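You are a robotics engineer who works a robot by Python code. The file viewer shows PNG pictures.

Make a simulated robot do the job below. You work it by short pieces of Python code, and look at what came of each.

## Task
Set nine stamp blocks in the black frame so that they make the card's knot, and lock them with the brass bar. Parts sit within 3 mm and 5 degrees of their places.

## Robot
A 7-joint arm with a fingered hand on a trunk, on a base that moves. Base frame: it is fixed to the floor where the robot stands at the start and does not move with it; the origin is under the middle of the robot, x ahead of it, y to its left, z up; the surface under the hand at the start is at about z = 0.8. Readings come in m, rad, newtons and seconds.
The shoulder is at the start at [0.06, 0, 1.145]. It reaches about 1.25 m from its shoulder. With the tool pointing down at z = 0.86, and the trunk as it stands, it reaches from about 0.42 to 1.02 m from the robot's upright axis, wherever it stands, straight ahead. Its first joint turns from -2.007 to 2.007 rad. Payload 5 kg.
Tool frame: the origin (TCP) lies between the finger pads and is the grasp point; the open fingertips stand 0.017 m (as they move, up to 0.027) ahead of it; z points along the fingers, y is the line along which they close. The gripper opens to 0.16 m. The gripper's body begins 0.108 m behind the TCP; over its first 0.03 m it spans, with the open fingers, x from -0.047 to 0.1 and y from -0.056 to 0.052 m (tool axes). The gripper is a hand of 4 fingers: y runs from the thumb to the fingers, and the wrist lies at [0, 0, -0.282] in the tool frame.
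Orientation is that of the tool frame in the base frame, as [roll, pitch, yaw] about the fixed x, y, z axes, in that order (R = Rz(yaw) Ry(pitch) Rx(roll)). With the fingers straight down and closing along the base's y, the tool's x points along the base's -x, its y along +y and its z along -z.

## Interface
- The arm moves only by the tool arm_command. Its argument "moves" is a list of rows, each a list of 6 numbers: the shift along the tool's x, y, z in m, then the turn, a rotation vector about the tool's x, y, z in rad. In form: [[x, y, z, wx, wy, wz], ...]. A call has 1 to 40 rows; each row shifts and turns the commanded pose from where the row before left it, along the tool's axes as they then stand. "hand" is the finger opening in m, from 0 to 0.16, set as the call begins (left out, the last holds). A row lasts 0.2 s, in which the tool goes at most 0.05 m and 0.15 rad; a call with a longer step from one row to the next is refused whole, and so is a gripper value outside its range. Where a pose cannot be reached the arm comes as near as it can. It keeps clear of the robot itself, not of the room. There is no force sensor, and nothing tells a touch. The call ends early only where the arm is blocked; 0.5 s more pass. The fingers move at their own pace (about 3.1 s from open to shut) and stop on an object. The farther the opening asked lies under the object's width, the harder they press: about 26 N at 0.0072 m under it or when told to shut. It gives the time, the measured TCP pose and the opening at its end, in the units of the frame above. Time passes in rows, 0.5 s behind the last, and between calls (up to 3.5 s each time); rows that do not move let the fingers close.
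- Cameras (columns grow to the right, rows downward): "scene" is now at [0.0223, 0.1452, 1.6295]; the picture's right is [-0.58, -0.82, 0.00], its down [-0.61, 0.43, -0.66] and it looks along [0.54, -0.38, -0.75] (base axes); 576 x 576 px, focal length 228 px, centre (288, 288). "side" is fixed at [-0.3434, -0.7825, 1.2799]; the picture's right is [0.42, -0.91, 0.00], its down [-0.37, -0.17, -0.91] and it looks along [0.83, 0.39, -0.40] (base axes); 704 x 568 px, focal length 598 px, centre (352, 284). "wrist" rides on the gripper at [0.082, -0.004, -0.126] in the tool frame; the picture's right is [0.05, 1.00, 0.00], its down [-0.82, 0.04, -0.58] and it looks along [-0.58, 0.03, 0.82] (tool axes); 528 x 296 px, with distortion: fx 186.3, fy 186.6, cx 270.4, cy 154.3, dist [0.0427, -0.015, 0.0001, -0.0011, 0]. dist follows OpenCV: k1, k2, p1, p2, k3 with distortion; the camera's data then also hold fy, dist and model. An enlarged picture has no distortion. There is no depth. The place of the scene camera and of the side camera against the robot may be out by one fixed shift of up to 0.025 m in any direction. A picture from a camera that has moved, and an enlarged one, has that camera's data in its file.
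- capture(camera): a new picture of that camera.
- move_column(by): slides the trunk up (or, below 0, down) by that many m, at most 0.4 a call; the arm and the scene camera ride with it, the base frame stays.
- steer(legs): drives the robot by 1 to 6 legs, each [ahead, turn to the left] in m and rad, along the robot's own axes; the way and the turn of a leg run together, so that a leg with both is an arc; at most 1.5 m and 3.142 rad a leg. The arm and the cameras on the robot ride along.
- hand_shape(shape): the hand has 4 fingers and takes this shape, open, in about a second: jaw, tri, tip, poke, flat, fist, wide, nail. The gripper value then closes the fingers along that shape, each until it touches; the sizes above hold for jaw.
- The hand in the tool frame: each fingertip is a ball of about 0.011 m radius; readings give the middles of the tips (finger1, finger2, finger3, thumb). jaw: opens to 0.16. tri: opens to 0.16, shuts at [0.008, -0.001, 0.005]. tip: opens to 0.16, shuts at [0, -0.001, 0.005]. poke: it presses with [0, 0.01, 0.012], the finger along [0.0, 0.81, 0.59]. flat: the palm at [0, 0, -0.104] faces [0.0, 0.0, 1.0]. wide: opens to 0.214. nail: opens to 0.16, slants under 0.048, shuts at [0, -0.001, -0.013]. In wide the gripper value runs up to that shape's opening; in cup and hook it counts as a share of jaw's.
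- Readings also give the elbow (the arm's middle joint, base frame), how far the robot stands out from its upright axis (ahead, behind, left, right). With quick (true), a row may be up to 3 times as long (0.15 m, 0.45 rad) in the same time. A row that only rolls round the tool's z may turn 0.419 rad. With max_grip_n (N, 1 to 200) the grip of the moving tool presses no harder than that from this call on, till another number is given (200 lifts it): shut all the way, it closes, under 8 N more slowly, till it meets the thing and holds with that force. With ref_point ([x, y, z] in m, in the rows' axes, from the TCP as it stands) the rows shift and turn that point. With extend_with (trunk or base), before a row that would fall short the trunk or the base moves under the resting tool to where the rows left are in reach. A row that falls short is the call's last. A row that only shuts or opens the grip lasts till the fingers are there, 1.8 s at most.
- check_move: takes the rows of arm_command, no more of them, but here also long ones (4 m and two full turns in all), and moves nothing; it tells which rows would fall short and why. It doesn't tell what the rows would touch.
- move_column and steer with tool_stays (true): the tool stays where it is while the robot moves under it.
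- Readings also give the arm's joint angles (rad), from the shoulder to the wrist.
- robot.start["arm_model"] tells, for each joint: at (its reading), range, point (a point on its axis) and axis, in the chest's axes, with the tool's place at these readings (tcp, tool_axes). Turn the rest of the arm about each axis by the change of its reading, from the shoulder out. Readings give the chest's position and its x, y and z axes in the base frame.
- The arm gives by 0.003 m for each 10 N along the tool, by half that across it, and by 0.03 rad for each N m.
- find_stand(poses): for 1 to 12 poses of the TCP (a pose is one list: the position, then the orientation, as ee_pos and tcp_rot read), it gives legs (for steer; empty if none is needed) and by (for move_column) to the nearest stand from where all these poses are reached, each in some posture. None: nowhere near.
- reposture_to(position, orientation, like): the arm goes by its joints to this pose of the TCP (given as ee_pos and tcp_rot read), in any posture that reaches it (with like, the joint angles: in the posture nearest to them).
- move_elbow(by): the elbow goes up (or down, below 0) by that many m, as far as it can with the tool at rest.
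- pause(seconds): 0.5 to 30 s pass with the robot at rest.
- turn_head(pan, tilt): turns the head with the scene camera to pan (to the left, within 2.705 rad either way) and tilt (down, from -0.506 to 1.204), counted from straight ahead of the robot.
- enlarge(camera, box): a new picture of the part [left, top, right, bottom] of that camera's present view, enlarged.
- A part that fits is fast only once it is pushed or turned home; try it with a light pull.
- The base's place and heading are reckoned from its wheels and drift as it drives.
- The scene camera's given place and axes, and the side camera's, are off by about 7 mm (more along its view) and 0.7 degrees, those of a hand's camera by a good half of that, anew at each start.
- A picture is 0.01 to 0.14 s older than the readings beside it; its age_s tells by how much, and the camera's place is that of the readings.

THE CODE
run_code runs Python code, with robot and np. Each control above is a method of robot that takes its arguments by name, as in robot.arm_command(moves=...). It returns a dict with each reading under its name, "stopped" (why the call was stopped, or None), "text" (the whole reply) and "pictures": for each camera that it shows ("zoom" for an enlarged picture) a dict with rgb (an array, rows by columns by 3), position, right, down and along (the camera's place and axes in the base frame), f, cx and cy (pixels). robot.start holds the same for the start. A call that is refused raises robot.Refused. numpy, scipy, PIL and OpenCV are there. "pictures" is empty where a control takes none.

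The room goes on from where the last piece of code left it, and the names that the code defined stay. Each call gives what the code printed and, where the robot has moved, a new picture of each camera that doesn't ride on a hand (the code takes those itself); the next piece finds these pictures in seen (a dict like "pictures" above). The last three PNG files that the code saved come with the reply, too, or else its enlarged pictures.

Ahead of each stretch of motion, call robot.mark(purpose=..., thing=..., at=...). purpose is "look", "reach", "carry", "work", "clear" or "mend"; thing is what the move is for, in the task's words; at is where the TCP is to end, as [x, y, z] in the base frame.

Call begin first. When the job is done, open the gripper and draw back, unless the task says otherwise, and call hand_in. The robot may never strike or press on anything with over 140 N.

Request:
begin()

```text
The code runs in /workdir/runs/start0.
clock: 0.0
ee_pos: [0.5762, -0.2751, 1.1005]
tcp_rot: [3.141, 0.001, 3.141]
grip_width: 0.1601
shape: jaw
fingertips: [[0.0302, 0.0898, 0.0069], [-0.0003, 0.0893, 0.0072], [-0.0303, 0.0897, 0.0069], [-0.001, -0.092, 0.0045]]
joint angles: [0.846, 0.311, 0.426, 1.895, -0.154, 0.967, -1.922]
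elbow: [0.1967, -0.129, 1.6071]
trunk travel left (down, up): [-0.5, 0.49]
robot x, y, heading: [-0.0001, 0.0005, 0.003]
stands out: [0.64, 0.31, 0.35, 0.384]
chest position: [-0.0002, -0.0006, 1.1445]
chest axes: [[1.0, 0.0, -0.0001], [0.0, 1.0, 0.0], [0.0001, 0.0, 1.0]]
head pan, tilt: [-0.614, 0.845]
at 0 s; pictures: scene, side
```

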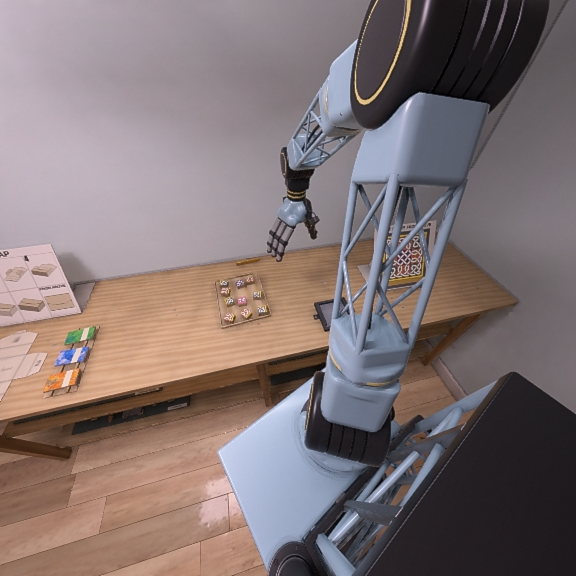

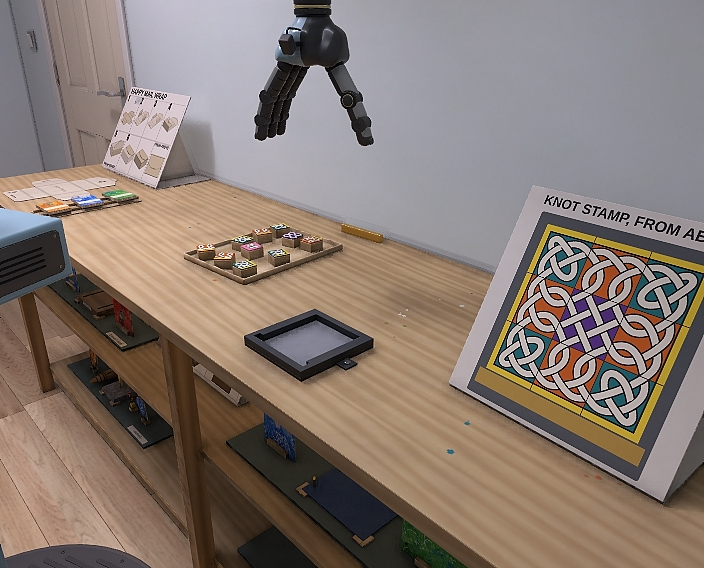

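```python
from PIL import Image
print({k:v for k,v in robot.start.items() if k not in('pictures','text')})
for k,p in robot.start['pictures'].items(): print(k,{a:b for a,b in p.items() if a!='rgb'})
def z(cam,box,name):
    r=robot.enlarge(camera=cam,box=box); p=r['pictures']['zoom']; Image.fromarray(p['rgb']).save(name); return p
zc=z('side',[440,170,704,510],'card.png')
zt=z('side',[175,200,355,300],'tray.png')
zf=z('side',[235,290,385,400],'frame.png')
print({a:b for a,b in zc.items() if a!='rgb'},zc['rgb'].shape)
```

```text
{'stopped': None, 'clock': 0.0, 'ee_pos': [0.5762, -0.2751, 1.1005], 'tcp_rot': [3.141, 0.001, 3.141], 'grip_width': 0.1601, 'shape': 'jaw', 'fingertips': [[0.0302, 0.0898, 0.0069], [-0.0003, 0.0893, 0.0072], [-0.0303, 0.0897, 0.0069], [-0.001, -0.092, 0.0045]], 'joint angles': [0.846, 0.311, 0.426, 1.895, -0.154, 0.967, -1.922], 'elbow': [0.1967, -0.129, 1.6071], 'trunk travel left (down, up)': [-0.5, 0.49], 'robot x, y, heading': [-0.0001, 0.0005, 0.003], 'stands out': [0.64, 0.31, 0.35, 0.384], 'chest position': [-0.0002, -0.0006, 1.1445], 'chest axes': [[1.0, 0.0, -0.0001], [0.0, 1.0, 0.0], [0.0001, 0.0, 1.0]], 'head pan, tilt': [-0.614, 0.845], 'arm_model': {'at': [0.84596, 0.31032, 0.42499, 1.89508, -0.15359, 0.96779, -1.92231], 'range': [[-1.95477, 1.95477], [-0.31416, 2.70526], [-2.56563, 2.56563], [0.03491, 2.56563], [-2.86234, 2.86234], [-2.00713, 2.00713], [-3.00197, 3.00197]], 'point': [[0.0599, 0.0001, -0.0999], [0.0599, 0.0001, 0.0001], [0.0902, -0.0342, 0.1427], [0.1992, -0.1303, 0.4634], [0.3337, -0.1867, 0.415], [0.576, -0.2755, 0.2373], [0.576, -0.2755, 0.1673]], 'axis': [[0.0001, 0.0, -1.0], [0.7486, 0.663, 0.0], [0.2024, -0.2286, 0.9522], [0.4217, 0.898, 0.1259], [0.7733, -0.2836, -0.567], [0.3443, 0.9389, -0.0001], [0.0001,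 -0.0001, -1.0]], 'slides': [False, False, False, False, False, False, False], 'tcp': [0.576, -0.2756, -0.0444], 'tool_axes': [[-1.0, -0.0001, -0.0001], [-0.0001, 1.0, -0.0001], [0.0001, -0.0001, -1.0]]}}
scene {'position': array([0.0223, 0.1452, 1.6295]), 'right': array([-0.5758, -0.8176,  0.    ]), 'down': array([-0.6111,  0.4303, -0.6644]), 'along': array([ 0.5432, -0.3825, -0.7474]), 'f': 228.0, 'cx': 288.0, 'cy': 288.0, 'age_s': 0.032}
wrist {'position': array([ 0.495 , -0.2774,  1.2255]), 'right': array([-5.140e-02,  9.987e-01, -3.000e-04]), 'down': array([0.8162, 0.0422, 0.5762]), 'along': array([ 0.5754,  0.0293, -0.8173]), 'f': 186.3, 'cx': 270.4, 'cy': 154.3, 'fy': 186.6, 'dist': array([ 0.0427, -0.015 ,  0.0001, -0.0011,  0.    ]), 'model': 'radial', 'age_s': 0.045}
side {'position': array([-0.3434, -0.7825,  1.2799]), 'right': array([ 0.4225, -0.9063,  0.    ]), 'down': array([-0.3663, -0.1708, -0.9147]), 'along': array([ 0.829 ,  0.3865, -0.4041]), 'f': 597.8, 'cx': 352.0, 'cy': 284.0, 'age_s': 0.053}
{'position': array([-0.3434, -0.7825,  1.2799]), 'right': array([ 0.4225, -0.9063,  0.    ]), 'down': array([-0.3663, -0.1708, -0.9147]), 'along': array([ 0.829 ,  0.3865, -0.4041]), 'f': 998.6, 'cx': 116.0, 'cy': 190.4, 'age_s': 0.053} (568, 704, 3)
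at 0 s; pictures: card.png, tray.png, frame.png
```

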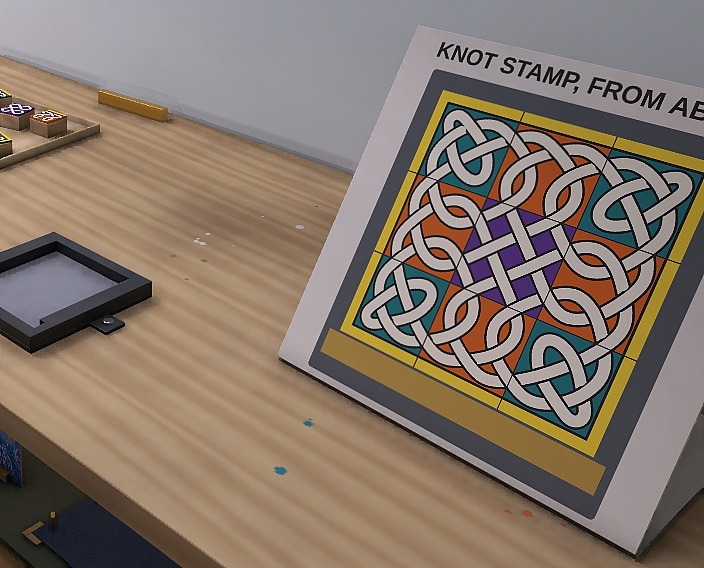

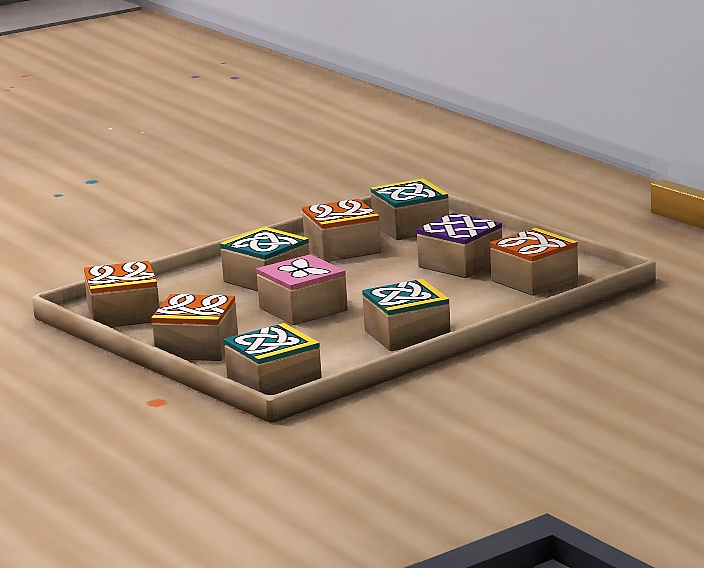

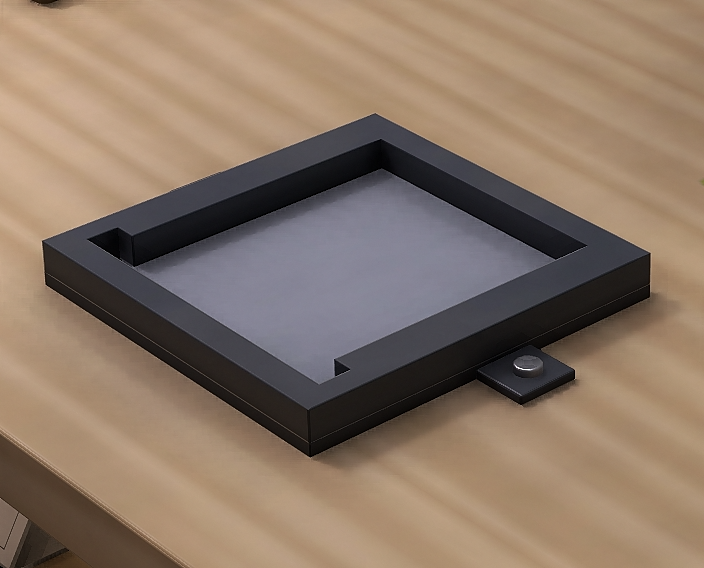

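```python
zs=z('scene',[190,240,290,340],'s_tray.png')
w=robot.capture(camera='wrist')['pictures']['wrist']
Image.fromarray(w['rgb']).resize((1056,592)).save('w.png')
zb=z('side',[320,205,420,265],'bar.png')
```

```text
at 0 s; pictures: s_tray.png, w.png, bar.png
```

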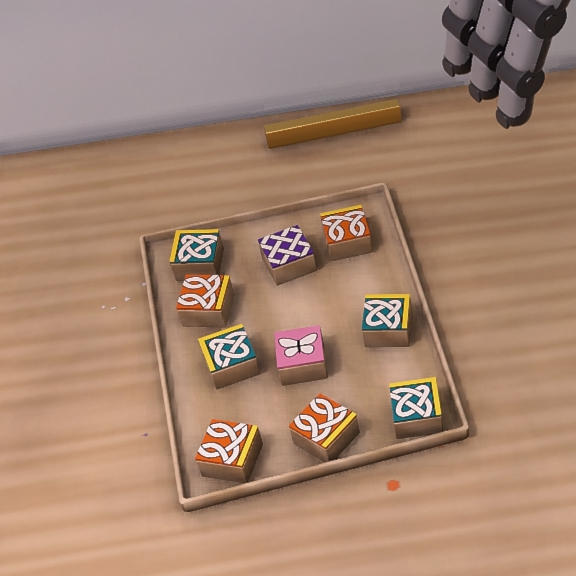

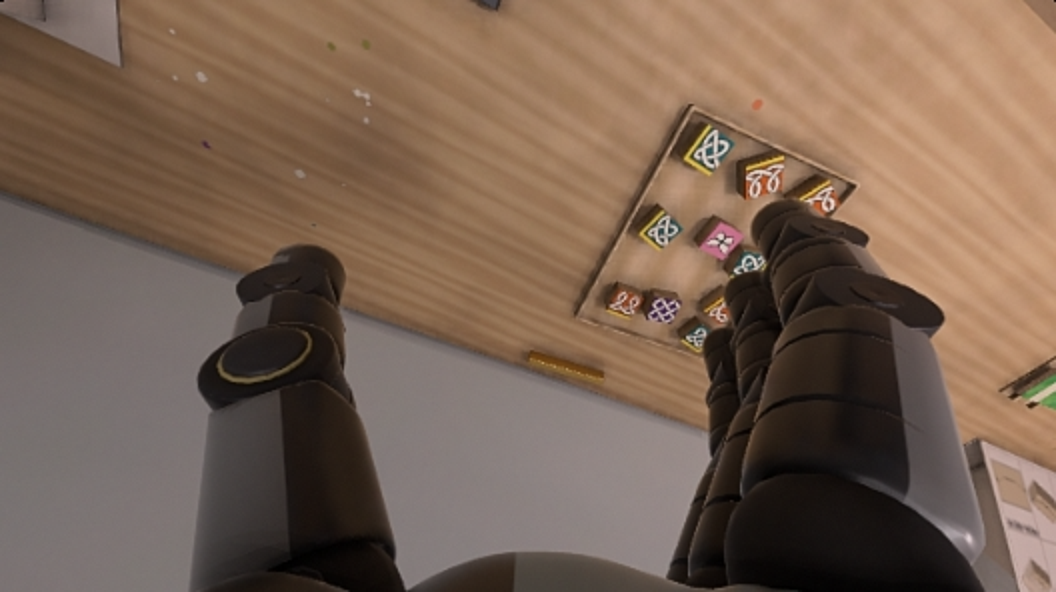

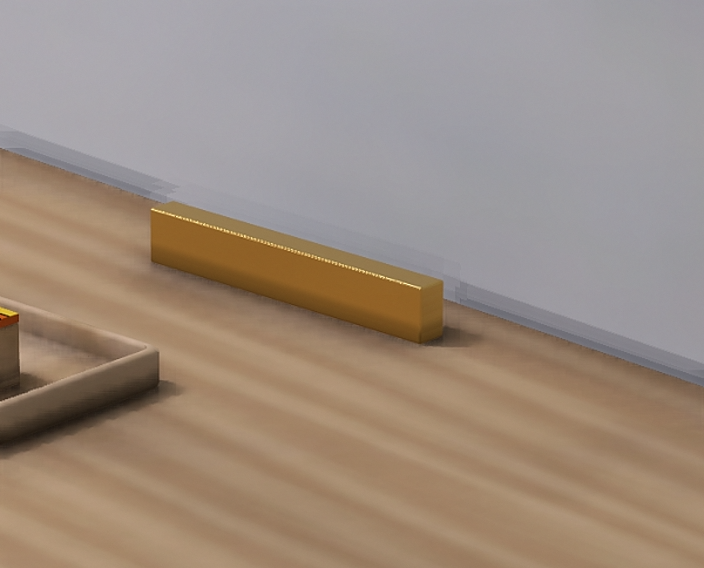

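```python
import cv2, pickle
def proj(p,P):
    P=np.asarray(P,float); d=P-p['position']
    x=d@p['right']/(d@p['along']); y=d@p['down']/(d@p['along'])
    if 'dist' in p and p.get('dist') is not None:
        k1,k2,p1,p2,k3=p['dist']; r2=x*x+y*y; s=1+k1*r2+k2*r2*r2+k3*r2**3
        x,y=x*s+2*p1*x*y+p2*(r2+2*x*x), y*s+p1*(r2+2*y*y)+2*p2*x*y
    return np.stack([p['cx']+p['f']*x,p['cy']+p.get('fy',p['f'])*y],-1)
def ray(p,uv):
    uv=np.asarray(uv,float)
    x=(uv[...,0]-p['cx'])/p['f']; y=(uv[...,1]-p['cy'])/p.get('fy',p['f'])
    if 'dist' in p and p.get('dist') is not None:
        q=cv2.undistortPoints(np.stack([x,y],-1).reshape(-1,1,2),np.eye(3),np.array(p['dist'])).reshape(x.shape+(2,)); x=q[...,0];y=q[...,1]
    return x[...,None]*p['right']+y[...,None]*p['down']+p['along']
def hit(p,uv,zz):
    d=ray(p,uv); t=(zz-p['position'][2])/d[...,2]; return p['position']+t[...,None]*d
def tri(obs):
    A=np.zeros((3,3));b=np.zeros(3)
    for p,uv in obs:
        d=ray(p,uv); d/=np.linalg.norm(d); M=np.eye(3)-np.outer(d,d); A+=M;b+=M@p['position']
    X=np.linalg.solve(A,b); return X,[np.round(proj(p,X)-uv,1) for p,uv in obs]
print('frame',hit(zf,[[43,242],[375,114],[650,254],[309,408]],0.82))
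print('tray side',hit(zt,[[34,296],[270,399],[655,261]],0.812))
print('tray scene',hit(zs,[[183,502],[466,427],[385,184],[141,237]],0.812))
for a,b in [([34,296],[183,502]),([270,399],[466,427]),([655,261],[385,184])]:
    print(tri([(zt,a),(zs,b)]))
print('bar',hit(zb,[[151,209],[421,288],[442,281]],0.82), hit(zs,[[265,131],[400,107]],0.82))
zs2=z('scene',[290,265,390,365],'s_frame.png')
zs3=z('scene',[350,200,460,310],'s_card.png')
zw=z('wrist',[250,40,450,200],'w_tray.png')
print({a:b for a,b in zw.items() if a!='rgb'},zw['rgb'].shape)
```

```text
frame [[ 0.34195057 -0.27376637  0.82      ]
 [ 0.47606245 -0.32921426  0.82      ]
 [ 0.42118031 -0.46345533  0.82      ]
 [ 0.28870993 -0.40706691  0.82      ]]
tray side [[ 0.61269458  0.07067458  0.812     ]
 [ 0.54690201 -0.13258501  0.812     ]
 [ 0.81138946 -0.22010083  0.812     ]]
tray scene [[ 0.59692359  0.07767295  0.812     ]
 [ 0.53488137 -0.12469464  0.812     ]
 [ 0.79815729 -0.20610163  0.812     ]
 [ 0.8620601  -0.00295371  0.812     ]]
(array([0.60701202, 0.07356483, 0.80854245]), [array([-10.1,   8.1]), array([  0.4, -10. ])])
(array([ 0.54295007, -0.12977673,  0.80867197]), [array([-8.7,  7.8]), array([ 0.2, -7.7])])
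(array([ 0.81272373, -0.21440029,  0.80521053]), [array([-7.8,  8.7]), array([ 0.6, -7.5])])
bar [[ 0.91819292 -0.16567292  0.82      ]
 [ 0.8807398  -0.28327989  0.82      ]
 [ 0.89021541 -0.28690196  0.82      ]] [[ 0.9139543  -0.14762573  0.82      ]
 [ 0.87157172 -0.26542485  0.82      ]]
{'position': array([ 0.495 , -0.2774,  1.2255]), 'right': array([-5.140e-02,  9.987e-01, -3.000e-04]), 'down': array([0.8162, 0.0422, 0.5762]), 'along': array([ 0.5754,  0.0293, -0.8173]), 'f': 349.1, 'cx': 118.5, 'cy': 210.8, 'age_s': 0.045} (296, 528, 3)
at 0 s; pictures: s_frame.png, s_card.png, w_tray.png
```

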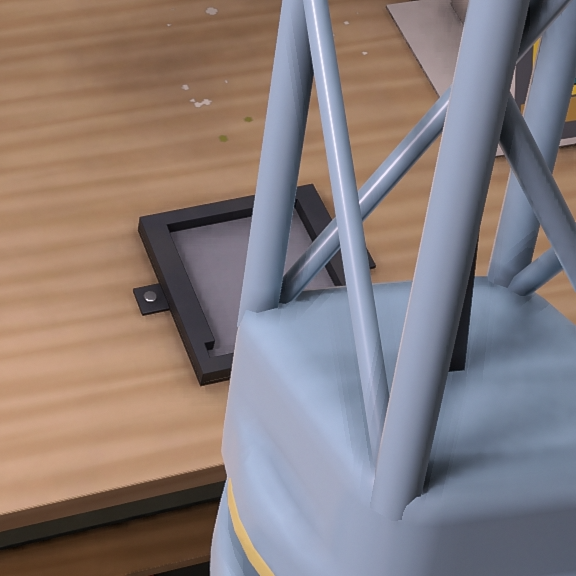

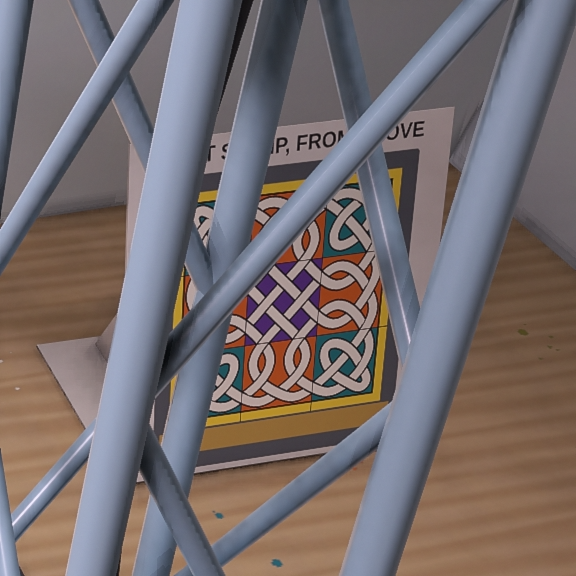

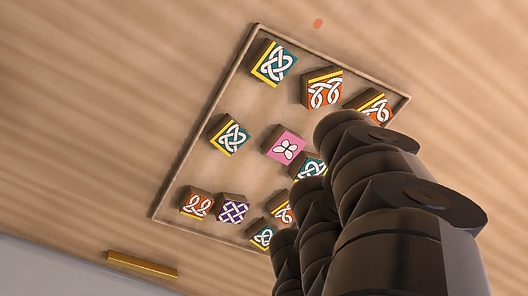

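```python
zc=z('side',[470,205,704,485],'card.png')
print(zc['f'],zc['cx'],zc['cy'])
def full2z(cam0,p,uv):
    uv=np.asarray(uv,float); return (uv-[cam0['cx'],cam0['cy']])*p['f']/cam0['f']+[p['cx'],p['cy']]
S0=robot.start['pictures']['side']; C0=robot.start['pictures']['scene']
src=full2z(S0,zc,[[547,224],[725,268],[640,444],[485,366]]).astype('f4')
H=cv2.getPerspectiveTransform(src,np.array([[100,100],[700,100],[700,700],[100,700]],'f4'))
Image.fromarray(cv2.warpPerspective(zc['rgb'],H,(800,860),flags=cv2.INTER_CUBIC)).save('card_r.png')
def topview(p,c,zz,half,res=0.0003,ang=0.0):
    # image up = direction ang (base), image left = ang+90deg
    n=int(2*half/res); g=(np.arange(n)+0.5)*res-half
    U=np.array([np.cos(ang),np.sin(ang),0]);V=np.array([-np.sin(ang),np.cos(ang),0])
    P=np.array([c[0],c[1],zz])-g[:,None,None]*U-g[None,:,None]*V
    uv=proj(p,P).astype('f4')-0.5
    return cv2.remap(p['rgb'],uv[...,0],uv[...,1],cv2.INTER_CUBIC)
zs6=z('scene',[208,265,278,335],'tmp.png')
print(zs6['f'])
Image.fromarray(topview(zs6,[0.69,-0.06],0.825,0.17,0.00035,-0.3)).save('tv.png')
```

```text
1212.6 -10.1 160.3
1876.4
at 0 s; pictures: card_r.png, tmp.png, tv.png
```

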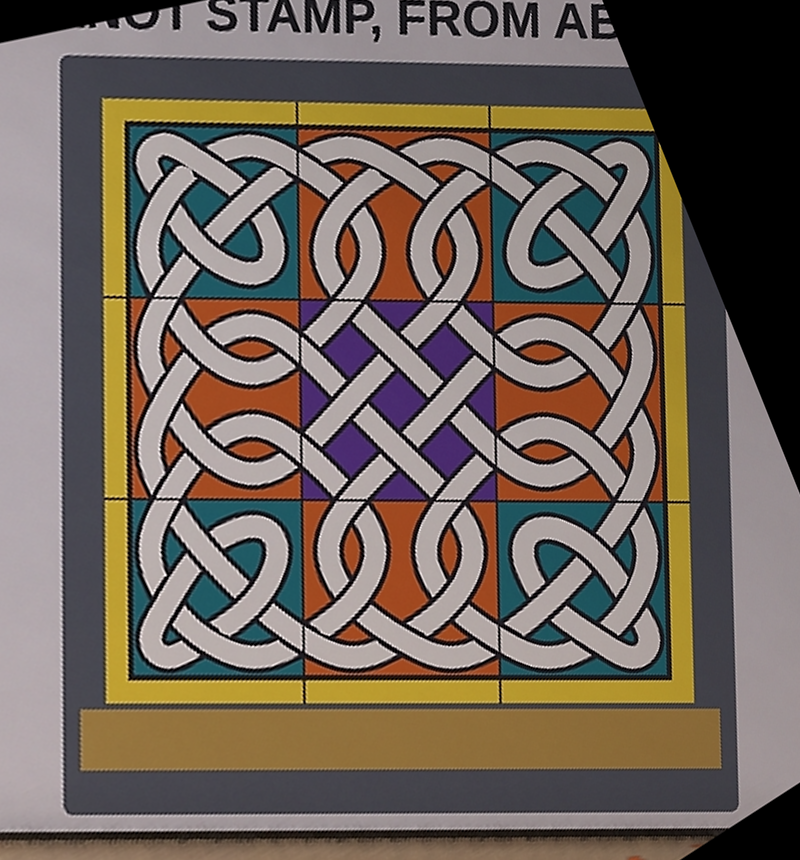

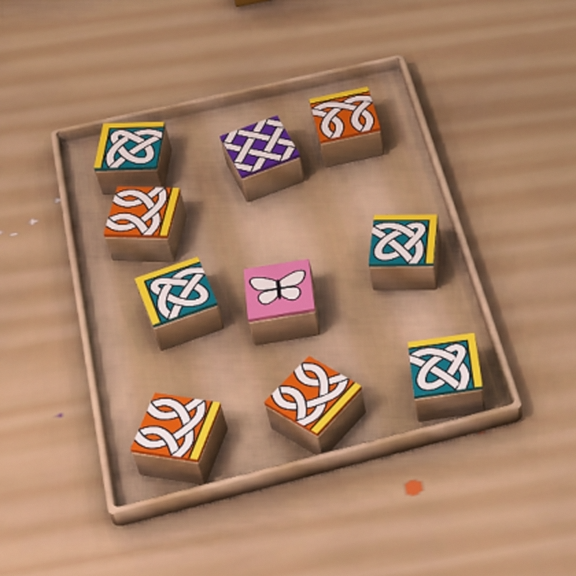

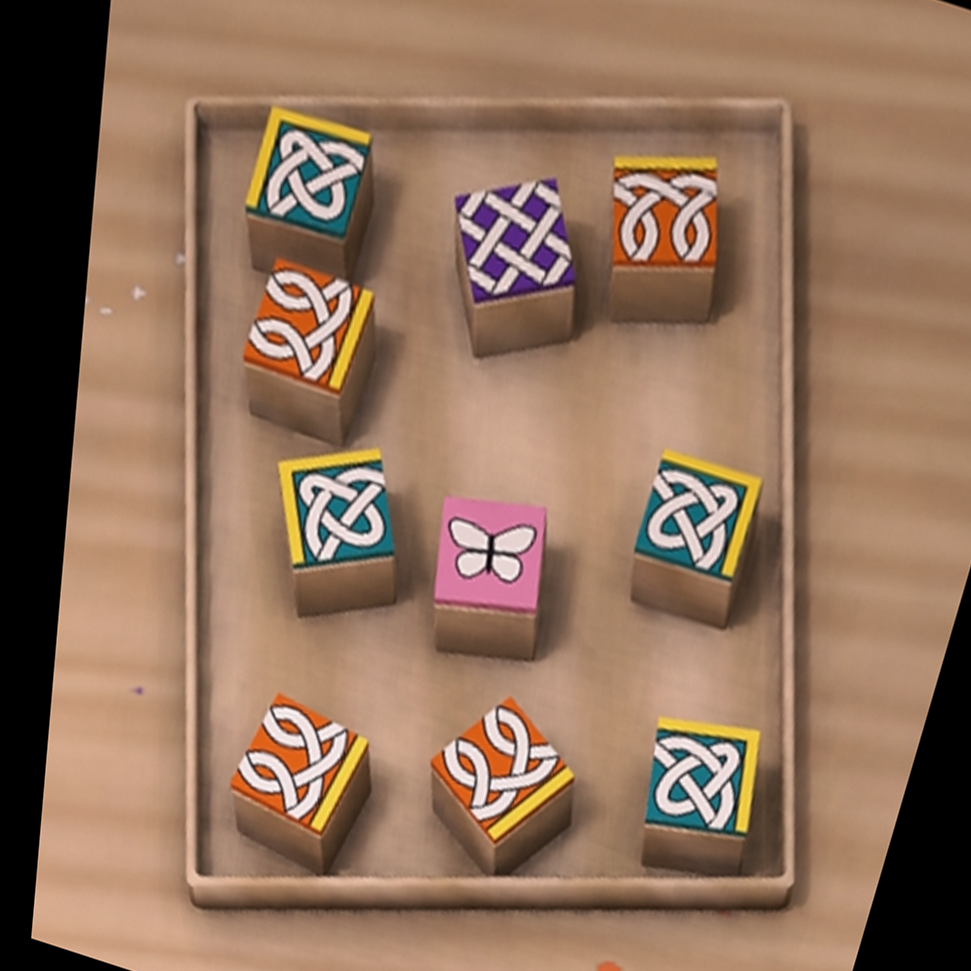

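```python
zh=z('side',[240,40,390,160],'hand.png')
zf6=z('side',[240,300,380,390],'frame6.png')
zhs=z('scene',[245,185,335,275],'hand_s.png')
print(zh['f'],zf6['f'],zhs['f'])
```

```text
2805.6 3006.0 1459.4
at 0 s; pictures: hand.png, frame6.png, hand_s.png
```

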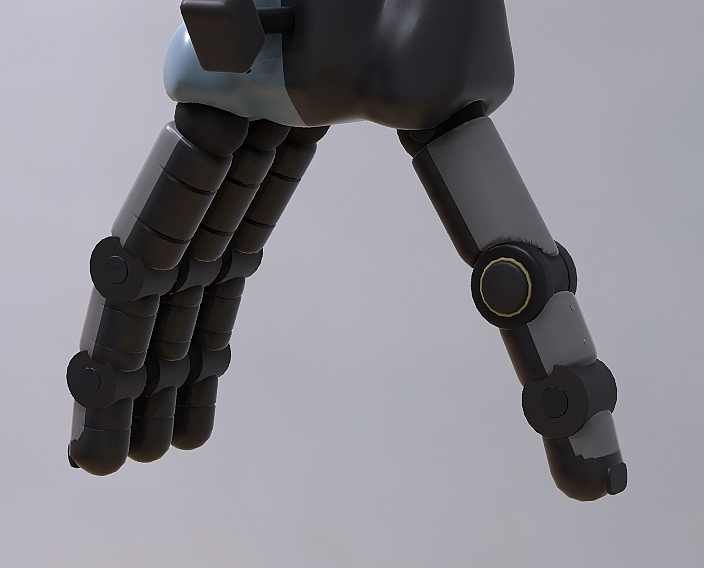

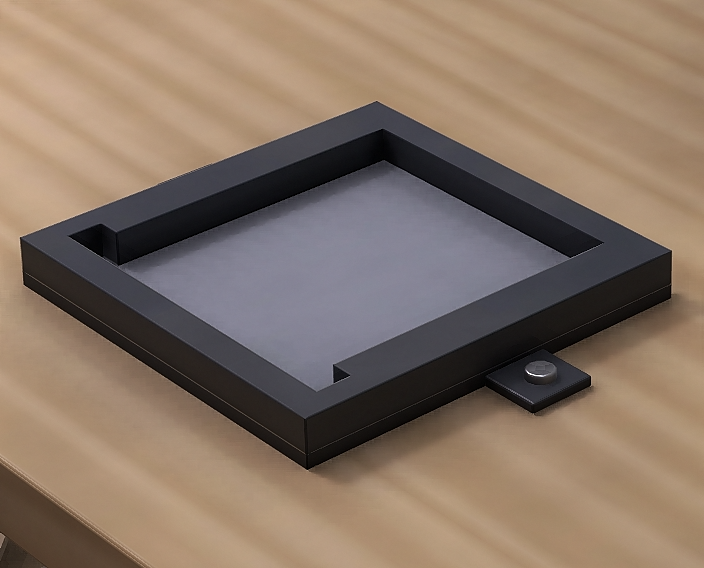

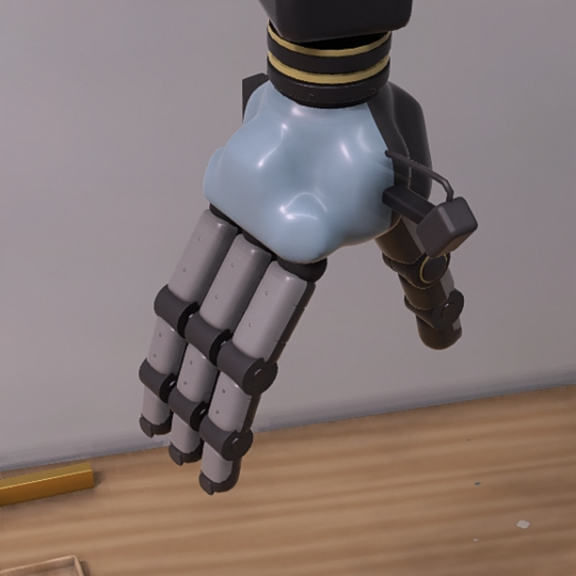

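```python
from scipy.spatial.transform import Rotation as Rot
from PIL import ImageDraw
def RT(r): return Rot.from_euler('xyz',r['tcp_rot']).as_matrix(), np.array(r['ee_pos'])
def tips(r):
    R,t=RT(r); return np.array(r['fingertips'])@R.T+t
def overlay(p,pts,rad=None,name='o.png',scale=1,lines=None):
    im=Image.fromarray(p['rgb']); im=im.resize((im.width*scale,im.height*scale),Image.BICUBIC); d=ImageDraw.Draw(im)
    for P in pts:
        u,v=proj(p,P)*scale; rr=2 if rad is None else rad*p['f']/((P-p['position'])@p['along'])*scale
        d.ellipse([u-rr,v-rr,u+rr,v+rr],outline=(255,0,0))
    for L in (lines or []):
        uv=proj(p,np.array(L))*scale; d.line([tuple(x) for x in uv],fill=(0,255,0))
    im.save(name)
T0=tips(robot.start)
overlay(zh,T0,0.011,'o1.png'); overlay(zhs,T0,0.011,'o2.png'); overlay(w,T0,0.011,'o3.png',2)
print(proj(zh,T0),proj(zhs,T0))
for zz in (0.815,0.82):
    o=hit(zf6,[[20,237],[377,101],[672,252],[305,419]],zz); print(o, np.linalg.norm(o-np.roll(o,1,0),axis=1))
    i=hit(zf6,[[68,236],[102,223],[116,232],[384,128],[603,243],[349,373],[333,364],[315,391]],zz); print(i, np.linalg.norm(i-np.roll(i,1,0),axis=1))
def height(p,top,bot,zz):
    X=hit(p,top,zz); hs=np.linspace(0,0.05,501); e=[np.linalg.norm(proj(p,X-[0,0,h])-bot) for h in hs]; return hs[np.argmin(e)],min(e)
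print(height(zf6,[305,419],[307,469],0.82),height(zf6,[305,419],[306,455],0.82),height(zf6,[384,128],[384,160],0.82))
print('bar',height(zb,[421,288],[421,343],0.82))
print('block',height(zt,[288,286],[291,324],0.825), 'tray',height(zt,[270,399],[271,420],0.812))
```

```text
[[ 80.80685698 455.44553719]
 [126.35830731 443.31223407]
 [167.07625234 430.2028816 ]
 [560.7085907  473.2440173 ]] [[218.75734654 468.12532284]
 [189.72029253 439.12629038]
 [160.93182651 411.487314  ]
 [437.03393615 325.31539763]]
[[ 0.35040808 -0.26718374  0.815     ]
 [ 0.48565522 -0.32405212  0.815     ]
 [ 0.42953004 -0.46020954  0.815     ]
 [ 0.29449108 -0.40328943  0.815     ]] [0.14714438 0.14671674 0.14727145 0.14654494]
[[ 0.35745878 -0.28073898  0.815     ]
 [ 0.36942577 -0.2858289   0.815     ]
 [ 0.36621312 -0.29322142  0.815     ]
 [ 0.46813445 -0.33618868  0.815     ]
 [ 0.42564917 -0.43795608  0.815     ]
 [ 0.32196414 -0.40261113  0.815     ]
 [ 0.3244299  -0.39586339  0.815     ]
 [ 0.30897183 -0.3984423   0.815     ]] [0.12729907 0.01300446 0.00806042 0.11060807 0.11027966 0.10954383
 0.00718415 0.01567171]
[[ 0.34294617 -0.27272597  0.82      ]
 [ 0.47673873 -0.32898272  0.82      ]
 [ 0.42121717 -0.46367578  0.82      ]
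 [ 0.28763056 -0.40736784  0.82      ]] [0.14556184 0.1451388  0.14568755 0.14496885]
[[ 0.34992104 -0.28613542  0.82      ]
 [ 0.36175933 -0.2911706   0.82      ]
 [ 0.35858123 -0.29848361  0.82      ]
 [ 0.4594064  -0.34098876  0.82      ]
 [ 0.41737805 -0.44166165  0.82      ]
 [ 0.31480815 -0.40669684  0.82      ]
 [ 0.31724739 -0.40002166  0.82      ]
 [ 0.30195557 -0.40257284  0.82      ]] [0.12592997 0.0128646  0.00797373 0.10941848 0.1090936  0.10836569
 0.00710688 0.01550316]
(np.float64(0.016800000000000002), np.float64(0.09032178947733446)) (np.float64(0.012100000000000001), np.float64(0.4143510440766017)) (np.float64(0.0123), np.float64(0.7846785695183335))
bar (np.float64(0.0194), np.float64(1.2495985541364019))
block (np.float64(0.022600000000000002), np.float64(0.21925077813425756)) tray (np.float64(0.011600000000000001), np.float64(0.6197940127683498))
at 0 s; pictures: o1.png, o2.png, o3.png
```

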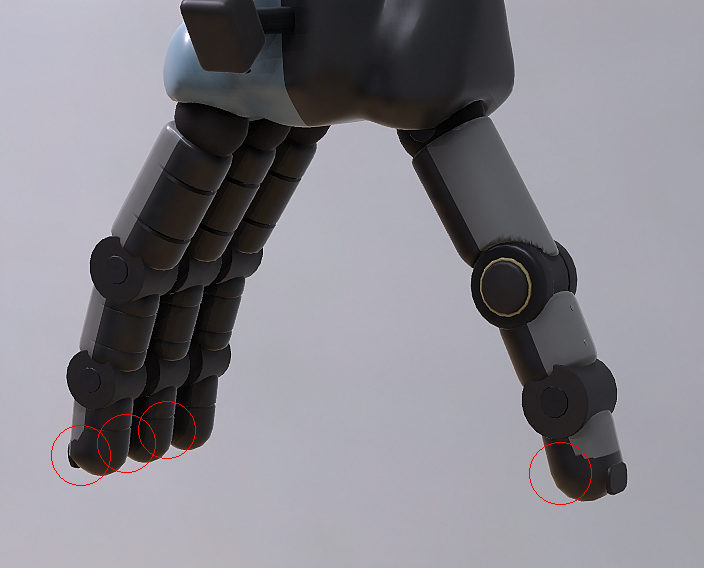

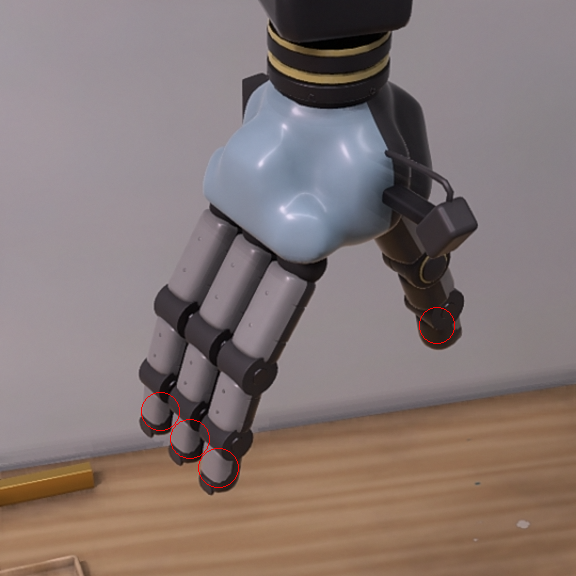

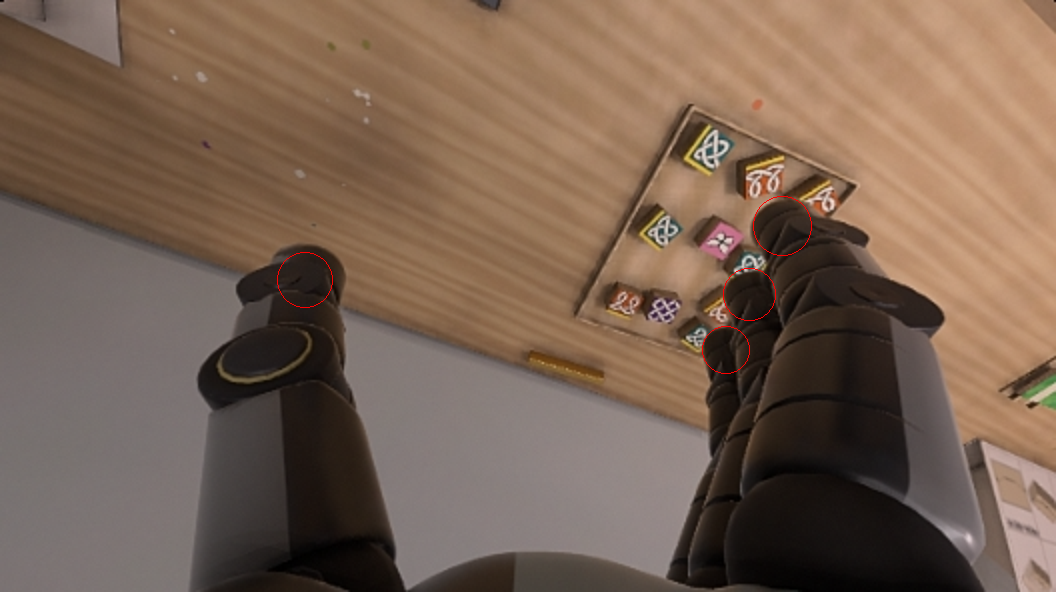

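```python
from scipy.optimize import least_squares
from scipy import ndimage as ndi
def samp(img,uv):
    uv=np.asarray(uv); 
    if img.ndim==2: return ndi.map_coordinates(img,[uv[...,1]-0.5,uv[...,0]-0.5],order=1,mode='nearest')
    return np.stack([samp(img[...,k],uv) for k in range(img.shape[2])],-1)
def edgepts(img,a,b,n=30,rng=6,sign=0,t0=0.08,t1=0.92,sig=0.8):
    a=np.array(a,float);b=np.array(b,float); d=(b-a)/np.linalg.norm(b-a); nn=np.array([-d[1],d[0]])
    s=np.arange(-rng,rng+.01,0.25); out=[]
    for t in np.linspace(t0,t1,n):
        c=a+t*(b-a)
        if not(3<c[0]<img.shape[1]-3 and 3<c[1]<img.shape[0]-3): continue
        pr=np.mean([samp(img,c+k*d+s[:,None]*nn) for k in(-2,-1,0,1,2)],0)
        g=ndi.gaussian_filter1d(pr,sig*4,axis=0,order=1,mode='nearest')
        if g.ndim==2: g=np.linalg.norm(g,axis=1)
        elif sign: g=g*sign
        else: g=np.abs(g)
        k=np.argmax(g)
        if 0<k<len(s)-1:
            dk=0.5*(g[k-1]-g[k+1])/(g[k-1]-2*g[k]+g[k+1]-1e-12); out.append(list(c+(s[k]+dk*0.25)*nn)+[g[k]*4])
    return np.array(out).reshape(-1,3)
def fitline(pts):
    vx,vy,x0,y0=cv2.fitLine(pts[:,:2].astype('f4'),cv2.DIST_HUBER,0.5,0.01,0.001).ravel(); return np.cross([x0,y0,1],[x0+vx,y0+vy,1])
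def inter(l,m): x=np.cross(l,m); return x[:2]/x[2]
Hi=np.linalg.inv(H)
cc=cv2.perspectiveTransform(np.array([[[102,97],[682,109],[694,703],[106,703]]],'f4'),Hi)[0]+0.5
im=zc['rgb'].astype(float); G=im[...,1]
ls=[fitline(edgepts(G,cc[0],cc[1],40,4,t1=0.85)),fitline(edgepts(G,cc[1],cc[2],40,4,t0=0.25)),fitline(edgepts(G,cc[2],cc[3],40,3)),fitline(edgepts(G,cc[3],cc[0],40,4))]
c4=np.array([inter(ls[3],ls[0]),inter(ls[0],ls[1]),inter(ls[1],ls[2]),inter(ls[2],ls[3])]); print(c4,cc)
H2=cv2.getPerspectiveTransform((c4-0.5).astype('f4'),(np.array([[0,0],[600,0],[600,600],[0,600]])-0.5).astype('f4'))
card=cv2.warpPerspective(zc['rgb'],H2,(600,600),flags=cv2.INTER_CUBIC)
st=np.stack([np.rot90(card,k) for k in range(4)]); med=np.median(st,0).astype('u1')
Image.fromarray(np.hstack([card,med])).save('card_r.png')
```

```text
[[387.25859474  38.22189944]
 [728.47615697 130.11554191]
 [569.86588445 484.70077895]
 [261.86883029 329.75528088]] [[387.54984   37.838814]
 [730.76605  130.53032 ]
 [569.83936  485.08066 ]
 [262.0884   329.79294 ]]
at 0 s; pictures: card_r.png
```

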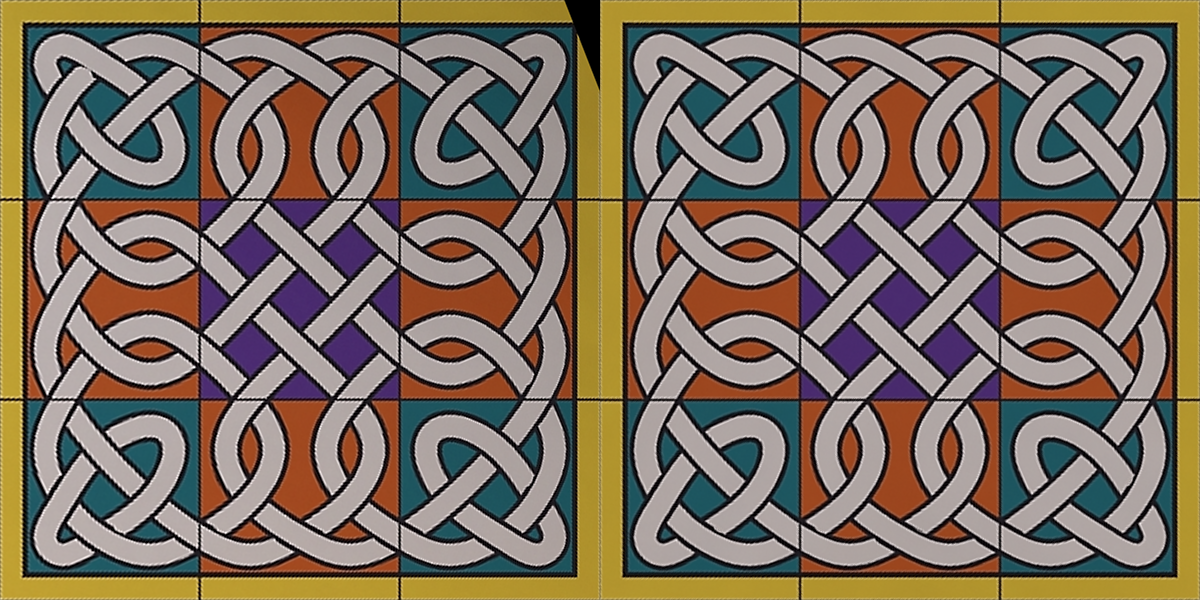

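```python
TPL={'c':med[0:200,0:200].astype('f4'),'e':med[0:200,200:400].astype('f4'),'m':med[200:400,200:400].astype('f4')}
UNIT=np.array([[0,0],[1,0],[1,1],[0,1]],'f4')  # TL,TR,BR,BL of the template
def bcorn(c,yaw,s=0.036):
    U=np.array([np.cos(yaw),np.sin(yaw),0]);V=np.array([-np.sin(yaw),np.cos(yaw),0]); c=np.array(c,float)
    return np.array([c+s/2*(U+V),c+s/2*(U-V),c+s/2*(-U-V),c+s/2*(-U+V)])
def fitblock(p,kind,c0,mask=None,coarse=(0.08,0.04,0.02,0.008),aff=False):
    N=60; g=(np.arange(N)+0.5)/N*0.94+0.03; Q=np.stack(np.meshgrid(g,g),-1).reshape(-1,2)
    if mask is not None: Q=Q[mask(Q)]
    img=p['rgb'].astype('f4'); c=np.array(c0,float)
    def warp(c,Q):
        A=[];b=[]
        for (x,y),(u,v) in zip(UNIT,c): A+=[[x,y,1,0,0,0,-u*x,-u*y],[0,0,0,x,y,1,-v*x,-v*y]]; b+=[u,v]
        h=np.append(np.linalg.solve(np.array(A,float),np.array(b,float)),1).reshape(3,3); X=np.c_[Q,np.ones(len(Q))]@h.T; return X[:,:2]/X[:,2:]
    n=160
    for si,sg in enumerate(coarse):
        for rep in range(2):
            gg=(np.arange(int(n*1.6))+0.5)/n-0.3; QQ=np.stack(np.meshgrid(gg,gg),-1)
            uv=warp(c,QQ.reshape(-1,2)).reshape(QQ.shape).astype('f4')-0.5
            rect=cv2.remap(img,uv[...,0],uv[...,1],cv2.INTER_LINEAR,borderMode=cv2.BORDER_REPLICATE)
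            side=np.linalg.norm(c[0]-c[1]); 
            rect=cv2.GaussianBlur(rect,(0,0),sg*n*0.6+0.01); tp=cv2.GaussianBlur(TPL[kind],(0,0),np.hypot(sg*0.6,0.6/side)*200)
            tv=samp(tp,Q*200); full=(si>=2 and not aff)
            def cs(x):
                if full: return UNIT+x.reshape(4,2)
                if si==0: return UNIT+x[:2]+(UNIT-0.5)@np.array([[0,x[2]],[-x[2],0]])
                return UNIT+x[:2]+(UNIT-0.5)@x[2:6].reshape(2,2)
            def res(x):
                iv=samp(rect,(warp(cs(x),Q)+0.3)*n); r=[]
                for k in range(3):
                    A=np.c_[iv[:,k],np.ones(len(Q))]; r.append(A@np.linalg.lstsq(A,tv[:,k],rcond=None)[0]-tv[:,k])
                return np.concatenate(r)
            x0=np.zeros(8 if full else (3 if si==0 else 6))
            def jac(x):
                return np.stack([(res(x+e*0.003)-res(x-e*0.003))/0.006 for e in np.eye(len(x))],1)
            s=least_squares(res,x0,jac,loss='soft_l1',f_scale=12,max_nfev=10,x_scale=0.05)
            c=warp(c,cs(s.x))
    return c,np.sqrt(np.mean(s.fun**2))
def tv2w(u,v):
    a=-0.3;U=np.array([np.cos(a),np.sin(a),0]);V=np.array([-np.sin(a),np.cos(a),0]); return np.array([0.69,-0.06,0.825])-(v*0.00035-0.17)*U-(u*0.00035-0.17)*V
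D2R=np.pi/180
# yaw = direction of the template's top side (corner: yellow top+left; edge: yellow top)
B0={'A':('c',(310,170),-32.1),'B':('e',(308,325),-126.9),'C':('c',(337,507),-9.3),'D':('e',(300,763),-133.8),'E':('e',(502,770),-157.3),
    'F':('c',(702,776),-114),'G':('c',(698,514),-122.9),'H':('e',(665,212),-17.2),'P':('m',(515,240),-7.6)}
OBS_scene={}
import time; t=time.time()
for k,(kind,uv,yw) in B0.items():
    c,e=fitblock(zs6,kind,proj(zs6,bcorn(tv2w(*uv),yw*D2R)),aff=True); OBS_scene[k]=c
    X=hit(zs6,c,0.825); print(k,round(e,1),X.mean(0).round(4),np.linalg.norm(X-np.roll(X,1,0),axis=1).round(4))
print(time.time()-t)
```

```text
A 11.4 [ 0.8142 -0.0333  0.825 ] [0.0359 0.036  0.0359 0.036 ]
B 7.1 [ 0.7627 -0.0174  0.825 ] [0.036  0.0358 0.036  0.0358]
C 10.5 [ 0.6988 -0.0079  0.825 ] [0.0359 0.036  0.0359 0.036 ]
D 7.1 [0.617  0.0309 0.825 ] [0.036  0.0359 0.036  0.0359]
E 8.2 [ 0.594  -0.0364  0.825 ] [0.036  0.0358 0.036  0.0358]
F 7.1 [ 0.571  -0.1028  0.825 ] [0.0359 0.0359 0.0359 0.0359]
G 7.3 [ 0.6591 -0.1283  0.825 ] [0.0359 0.0359 0.0359 0.0359]
H 11.5 [ 0.7642 -0.1487  0.825 ] [0.0358 0.036  0.0358 0.036 ]
P 11.1 [ 0.7701 -0.0954  0.825 ] [0.0359 0.0359 0.0359 0.0359]
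5.501272678375244
at 0 s; pictures: none, as the robot has not moved
```

```python
def zoom(cam,box):
    return robot.enlarge(camera=cam,box=[int(round(b)) for b in box])['pictures']['zoom']
B1={}
for k,(kind,uv,yw) in B0.items():
    X=hit(zs6,OBS_scene[k],0.825); U=(X[0]+X[1]-X[2]-X[3]);V=(X[0]+X[3]-X[1]-X[2]); U=U+np.array([V[1],-V[0],0])
    B1[k]=(X.mean(0),np.arctan2(U[1],U[0])); 
zt6=zoom('side',[190,205,330,295])
OBS_side={}
for k,(c,yw) in B1.items():
    c0=proj(zt6,bcorn(c+[0.013,-0.009,0],yw))
    best=None
    for du in [(0,0),(8,0),(-8,0),(0,4),(0,-4)]:
        cc_,e=fitblock(zt6,B0[k][0],c0+du,aff=True)
        if best is None or e<best[1]: best=(cc_,e)
        if e<20: break
    OBS_side[k]=best[0]; X=hit(zt6,best[0],0.825); print(k,round(best[1],1),(X.mean(0)-c).round(4),np.linalg.norm(X-np.roll(X,1,0),axis=1).round(4))
W0=robot.start['pictures']['wrist']
zw6=zoom('wrist',[280,55,440,175]); print(zw6['f'])
overlay(zw6,[],name='o1.png',scale=2,lines=[np.vstack([bcorn(*B1[k]),bcorn(*B1[k])[:1]]) for k in B1])
```

```text
A 15.7 [ 0.0151 -0.0099  0.    ] [0.0359 0.0357 0.0359 0.0357]
B 17.3 [ 0.0155 -0.0087  0.    ] [0.0357 0.0359 0.0357 0.0359]
C 15.6 [ 0.0159 -0.0072  0.    ] [0.0357 0.0359 0.0357 0.0359]
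D 18.3 [ 0.0166 -0.0052  0.    ] [0.0357 0.036  0.0357 0.036 ]
E 16.3 [ 0.0161 -0.005   0.    ] [0.0357 0.0361 0.0357 0.0361]
F 14.3 [ 0.0156 -0.0048  0.    ] [0.0358 0.036  0.0358 0.036 ]
G 15.7 [ 0.0152 -0.0069  0.    ] [0.0357 0.036  0.0357 0.036 ]
H 15.8 [ 0.0146 -0.0093  0.    ] [0.0358 0.0359 0.0358 0.0359]
P 15.0 [ 0.0149 -0.0092  0.    ] [0.0358 0.036  0.0358 0.036 ]
464.5
at 0 s; pictures: o1.png
```

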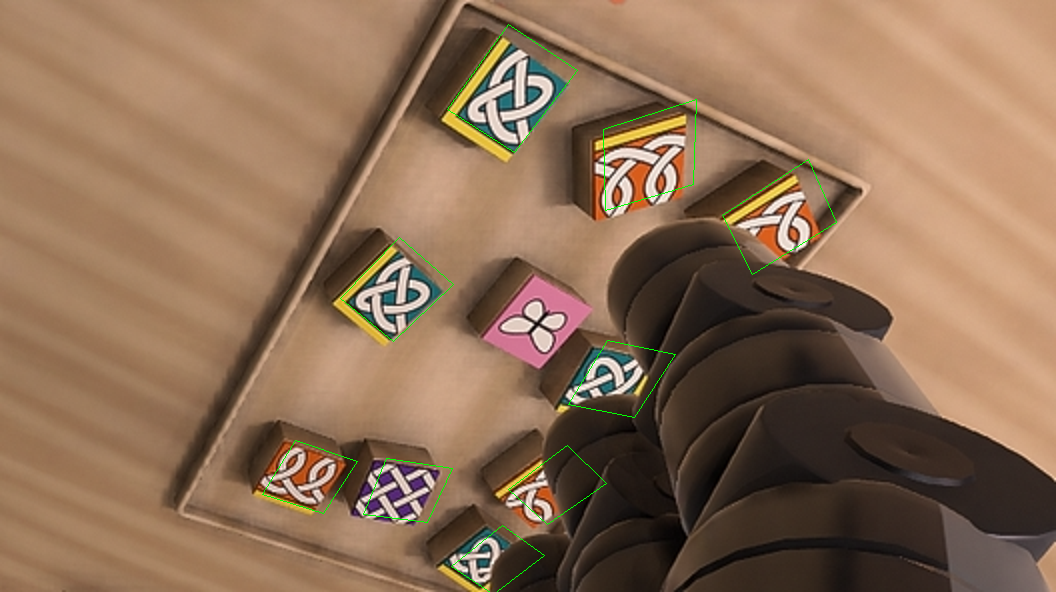

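```python
def zoomat(cam,p0,P,half):
    u,v=proj(p0,P); Hh,Ww=p0['rgb'].shape[:2]; hx=half; hy=half*Hh/Ww
    u=min(max(u,hx),Ww-hx); v=min(max(v,hy),Hh-hy)
    return zoom(cam,[u-hx,v-hy,u+hx,v+hy])
def meta(p): return {k:v for k,v in p.items() if k!='rgb'}
OBS=[]  # dicts: cam,p,type,...
for k in B1:
    OBS.append(dict(cam='scene',p=meta(zs6),t='blk',k=k,uv=OBS_scene[k],sig=0.4))
    OBS.append(dict(cam='side',p=meta(zt6),t='blk',k=k,uv=OBS_side[k],sig=0.6))
for k in 'FEGHP':
    c,yw=B1[k]; c=c+[0.004,-0.005,0]
    p=zoomat('wrist',W0,c,44)
    cc_,e=fitblock(p,B0[k][0],proj(p,bcorn(c,yw)),aff=True); print(k,e,hit(p,cc_,0.825).mean(0)-B1[k][0])
    OBS.append(dict(cam='wrist',p=meta(p),t='blk',k=k,uv=cc_,sig=0.6,pose=0))
# fingertip zooms
zfa=zoom('side',[240,100,310,156]); zfb=zoom('side',[330,105,400,161])
zsa=zoom('scene',[250,225,310,285])
Image.fromarray(zfa['rgb']).save('a.png');Image.fromarray(zfb['rgb']).save('b.png');Image.fromarray(zsa['rgb']).save('c.png'); print(zfa['f'],zsa['f'])
```

```text
F 5.952828488071919 [ 0.00450895 -0.00150683  0.        ]
E 3.9295253975047237 [ 0.00531327 -0.002291    0.        ]
G 6.067266298735012 [ 0.00336235 -0.00336274  0.        ]
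H 3.9513607504650103 [ 0.00177058 -0.00550892  0.        ]
P 3.748967040084072 [ 0.0022799  -0.00602128  0.        ]
6011.9 2189.2
at 0 s; pictures: a.png, b.png, c.png
```

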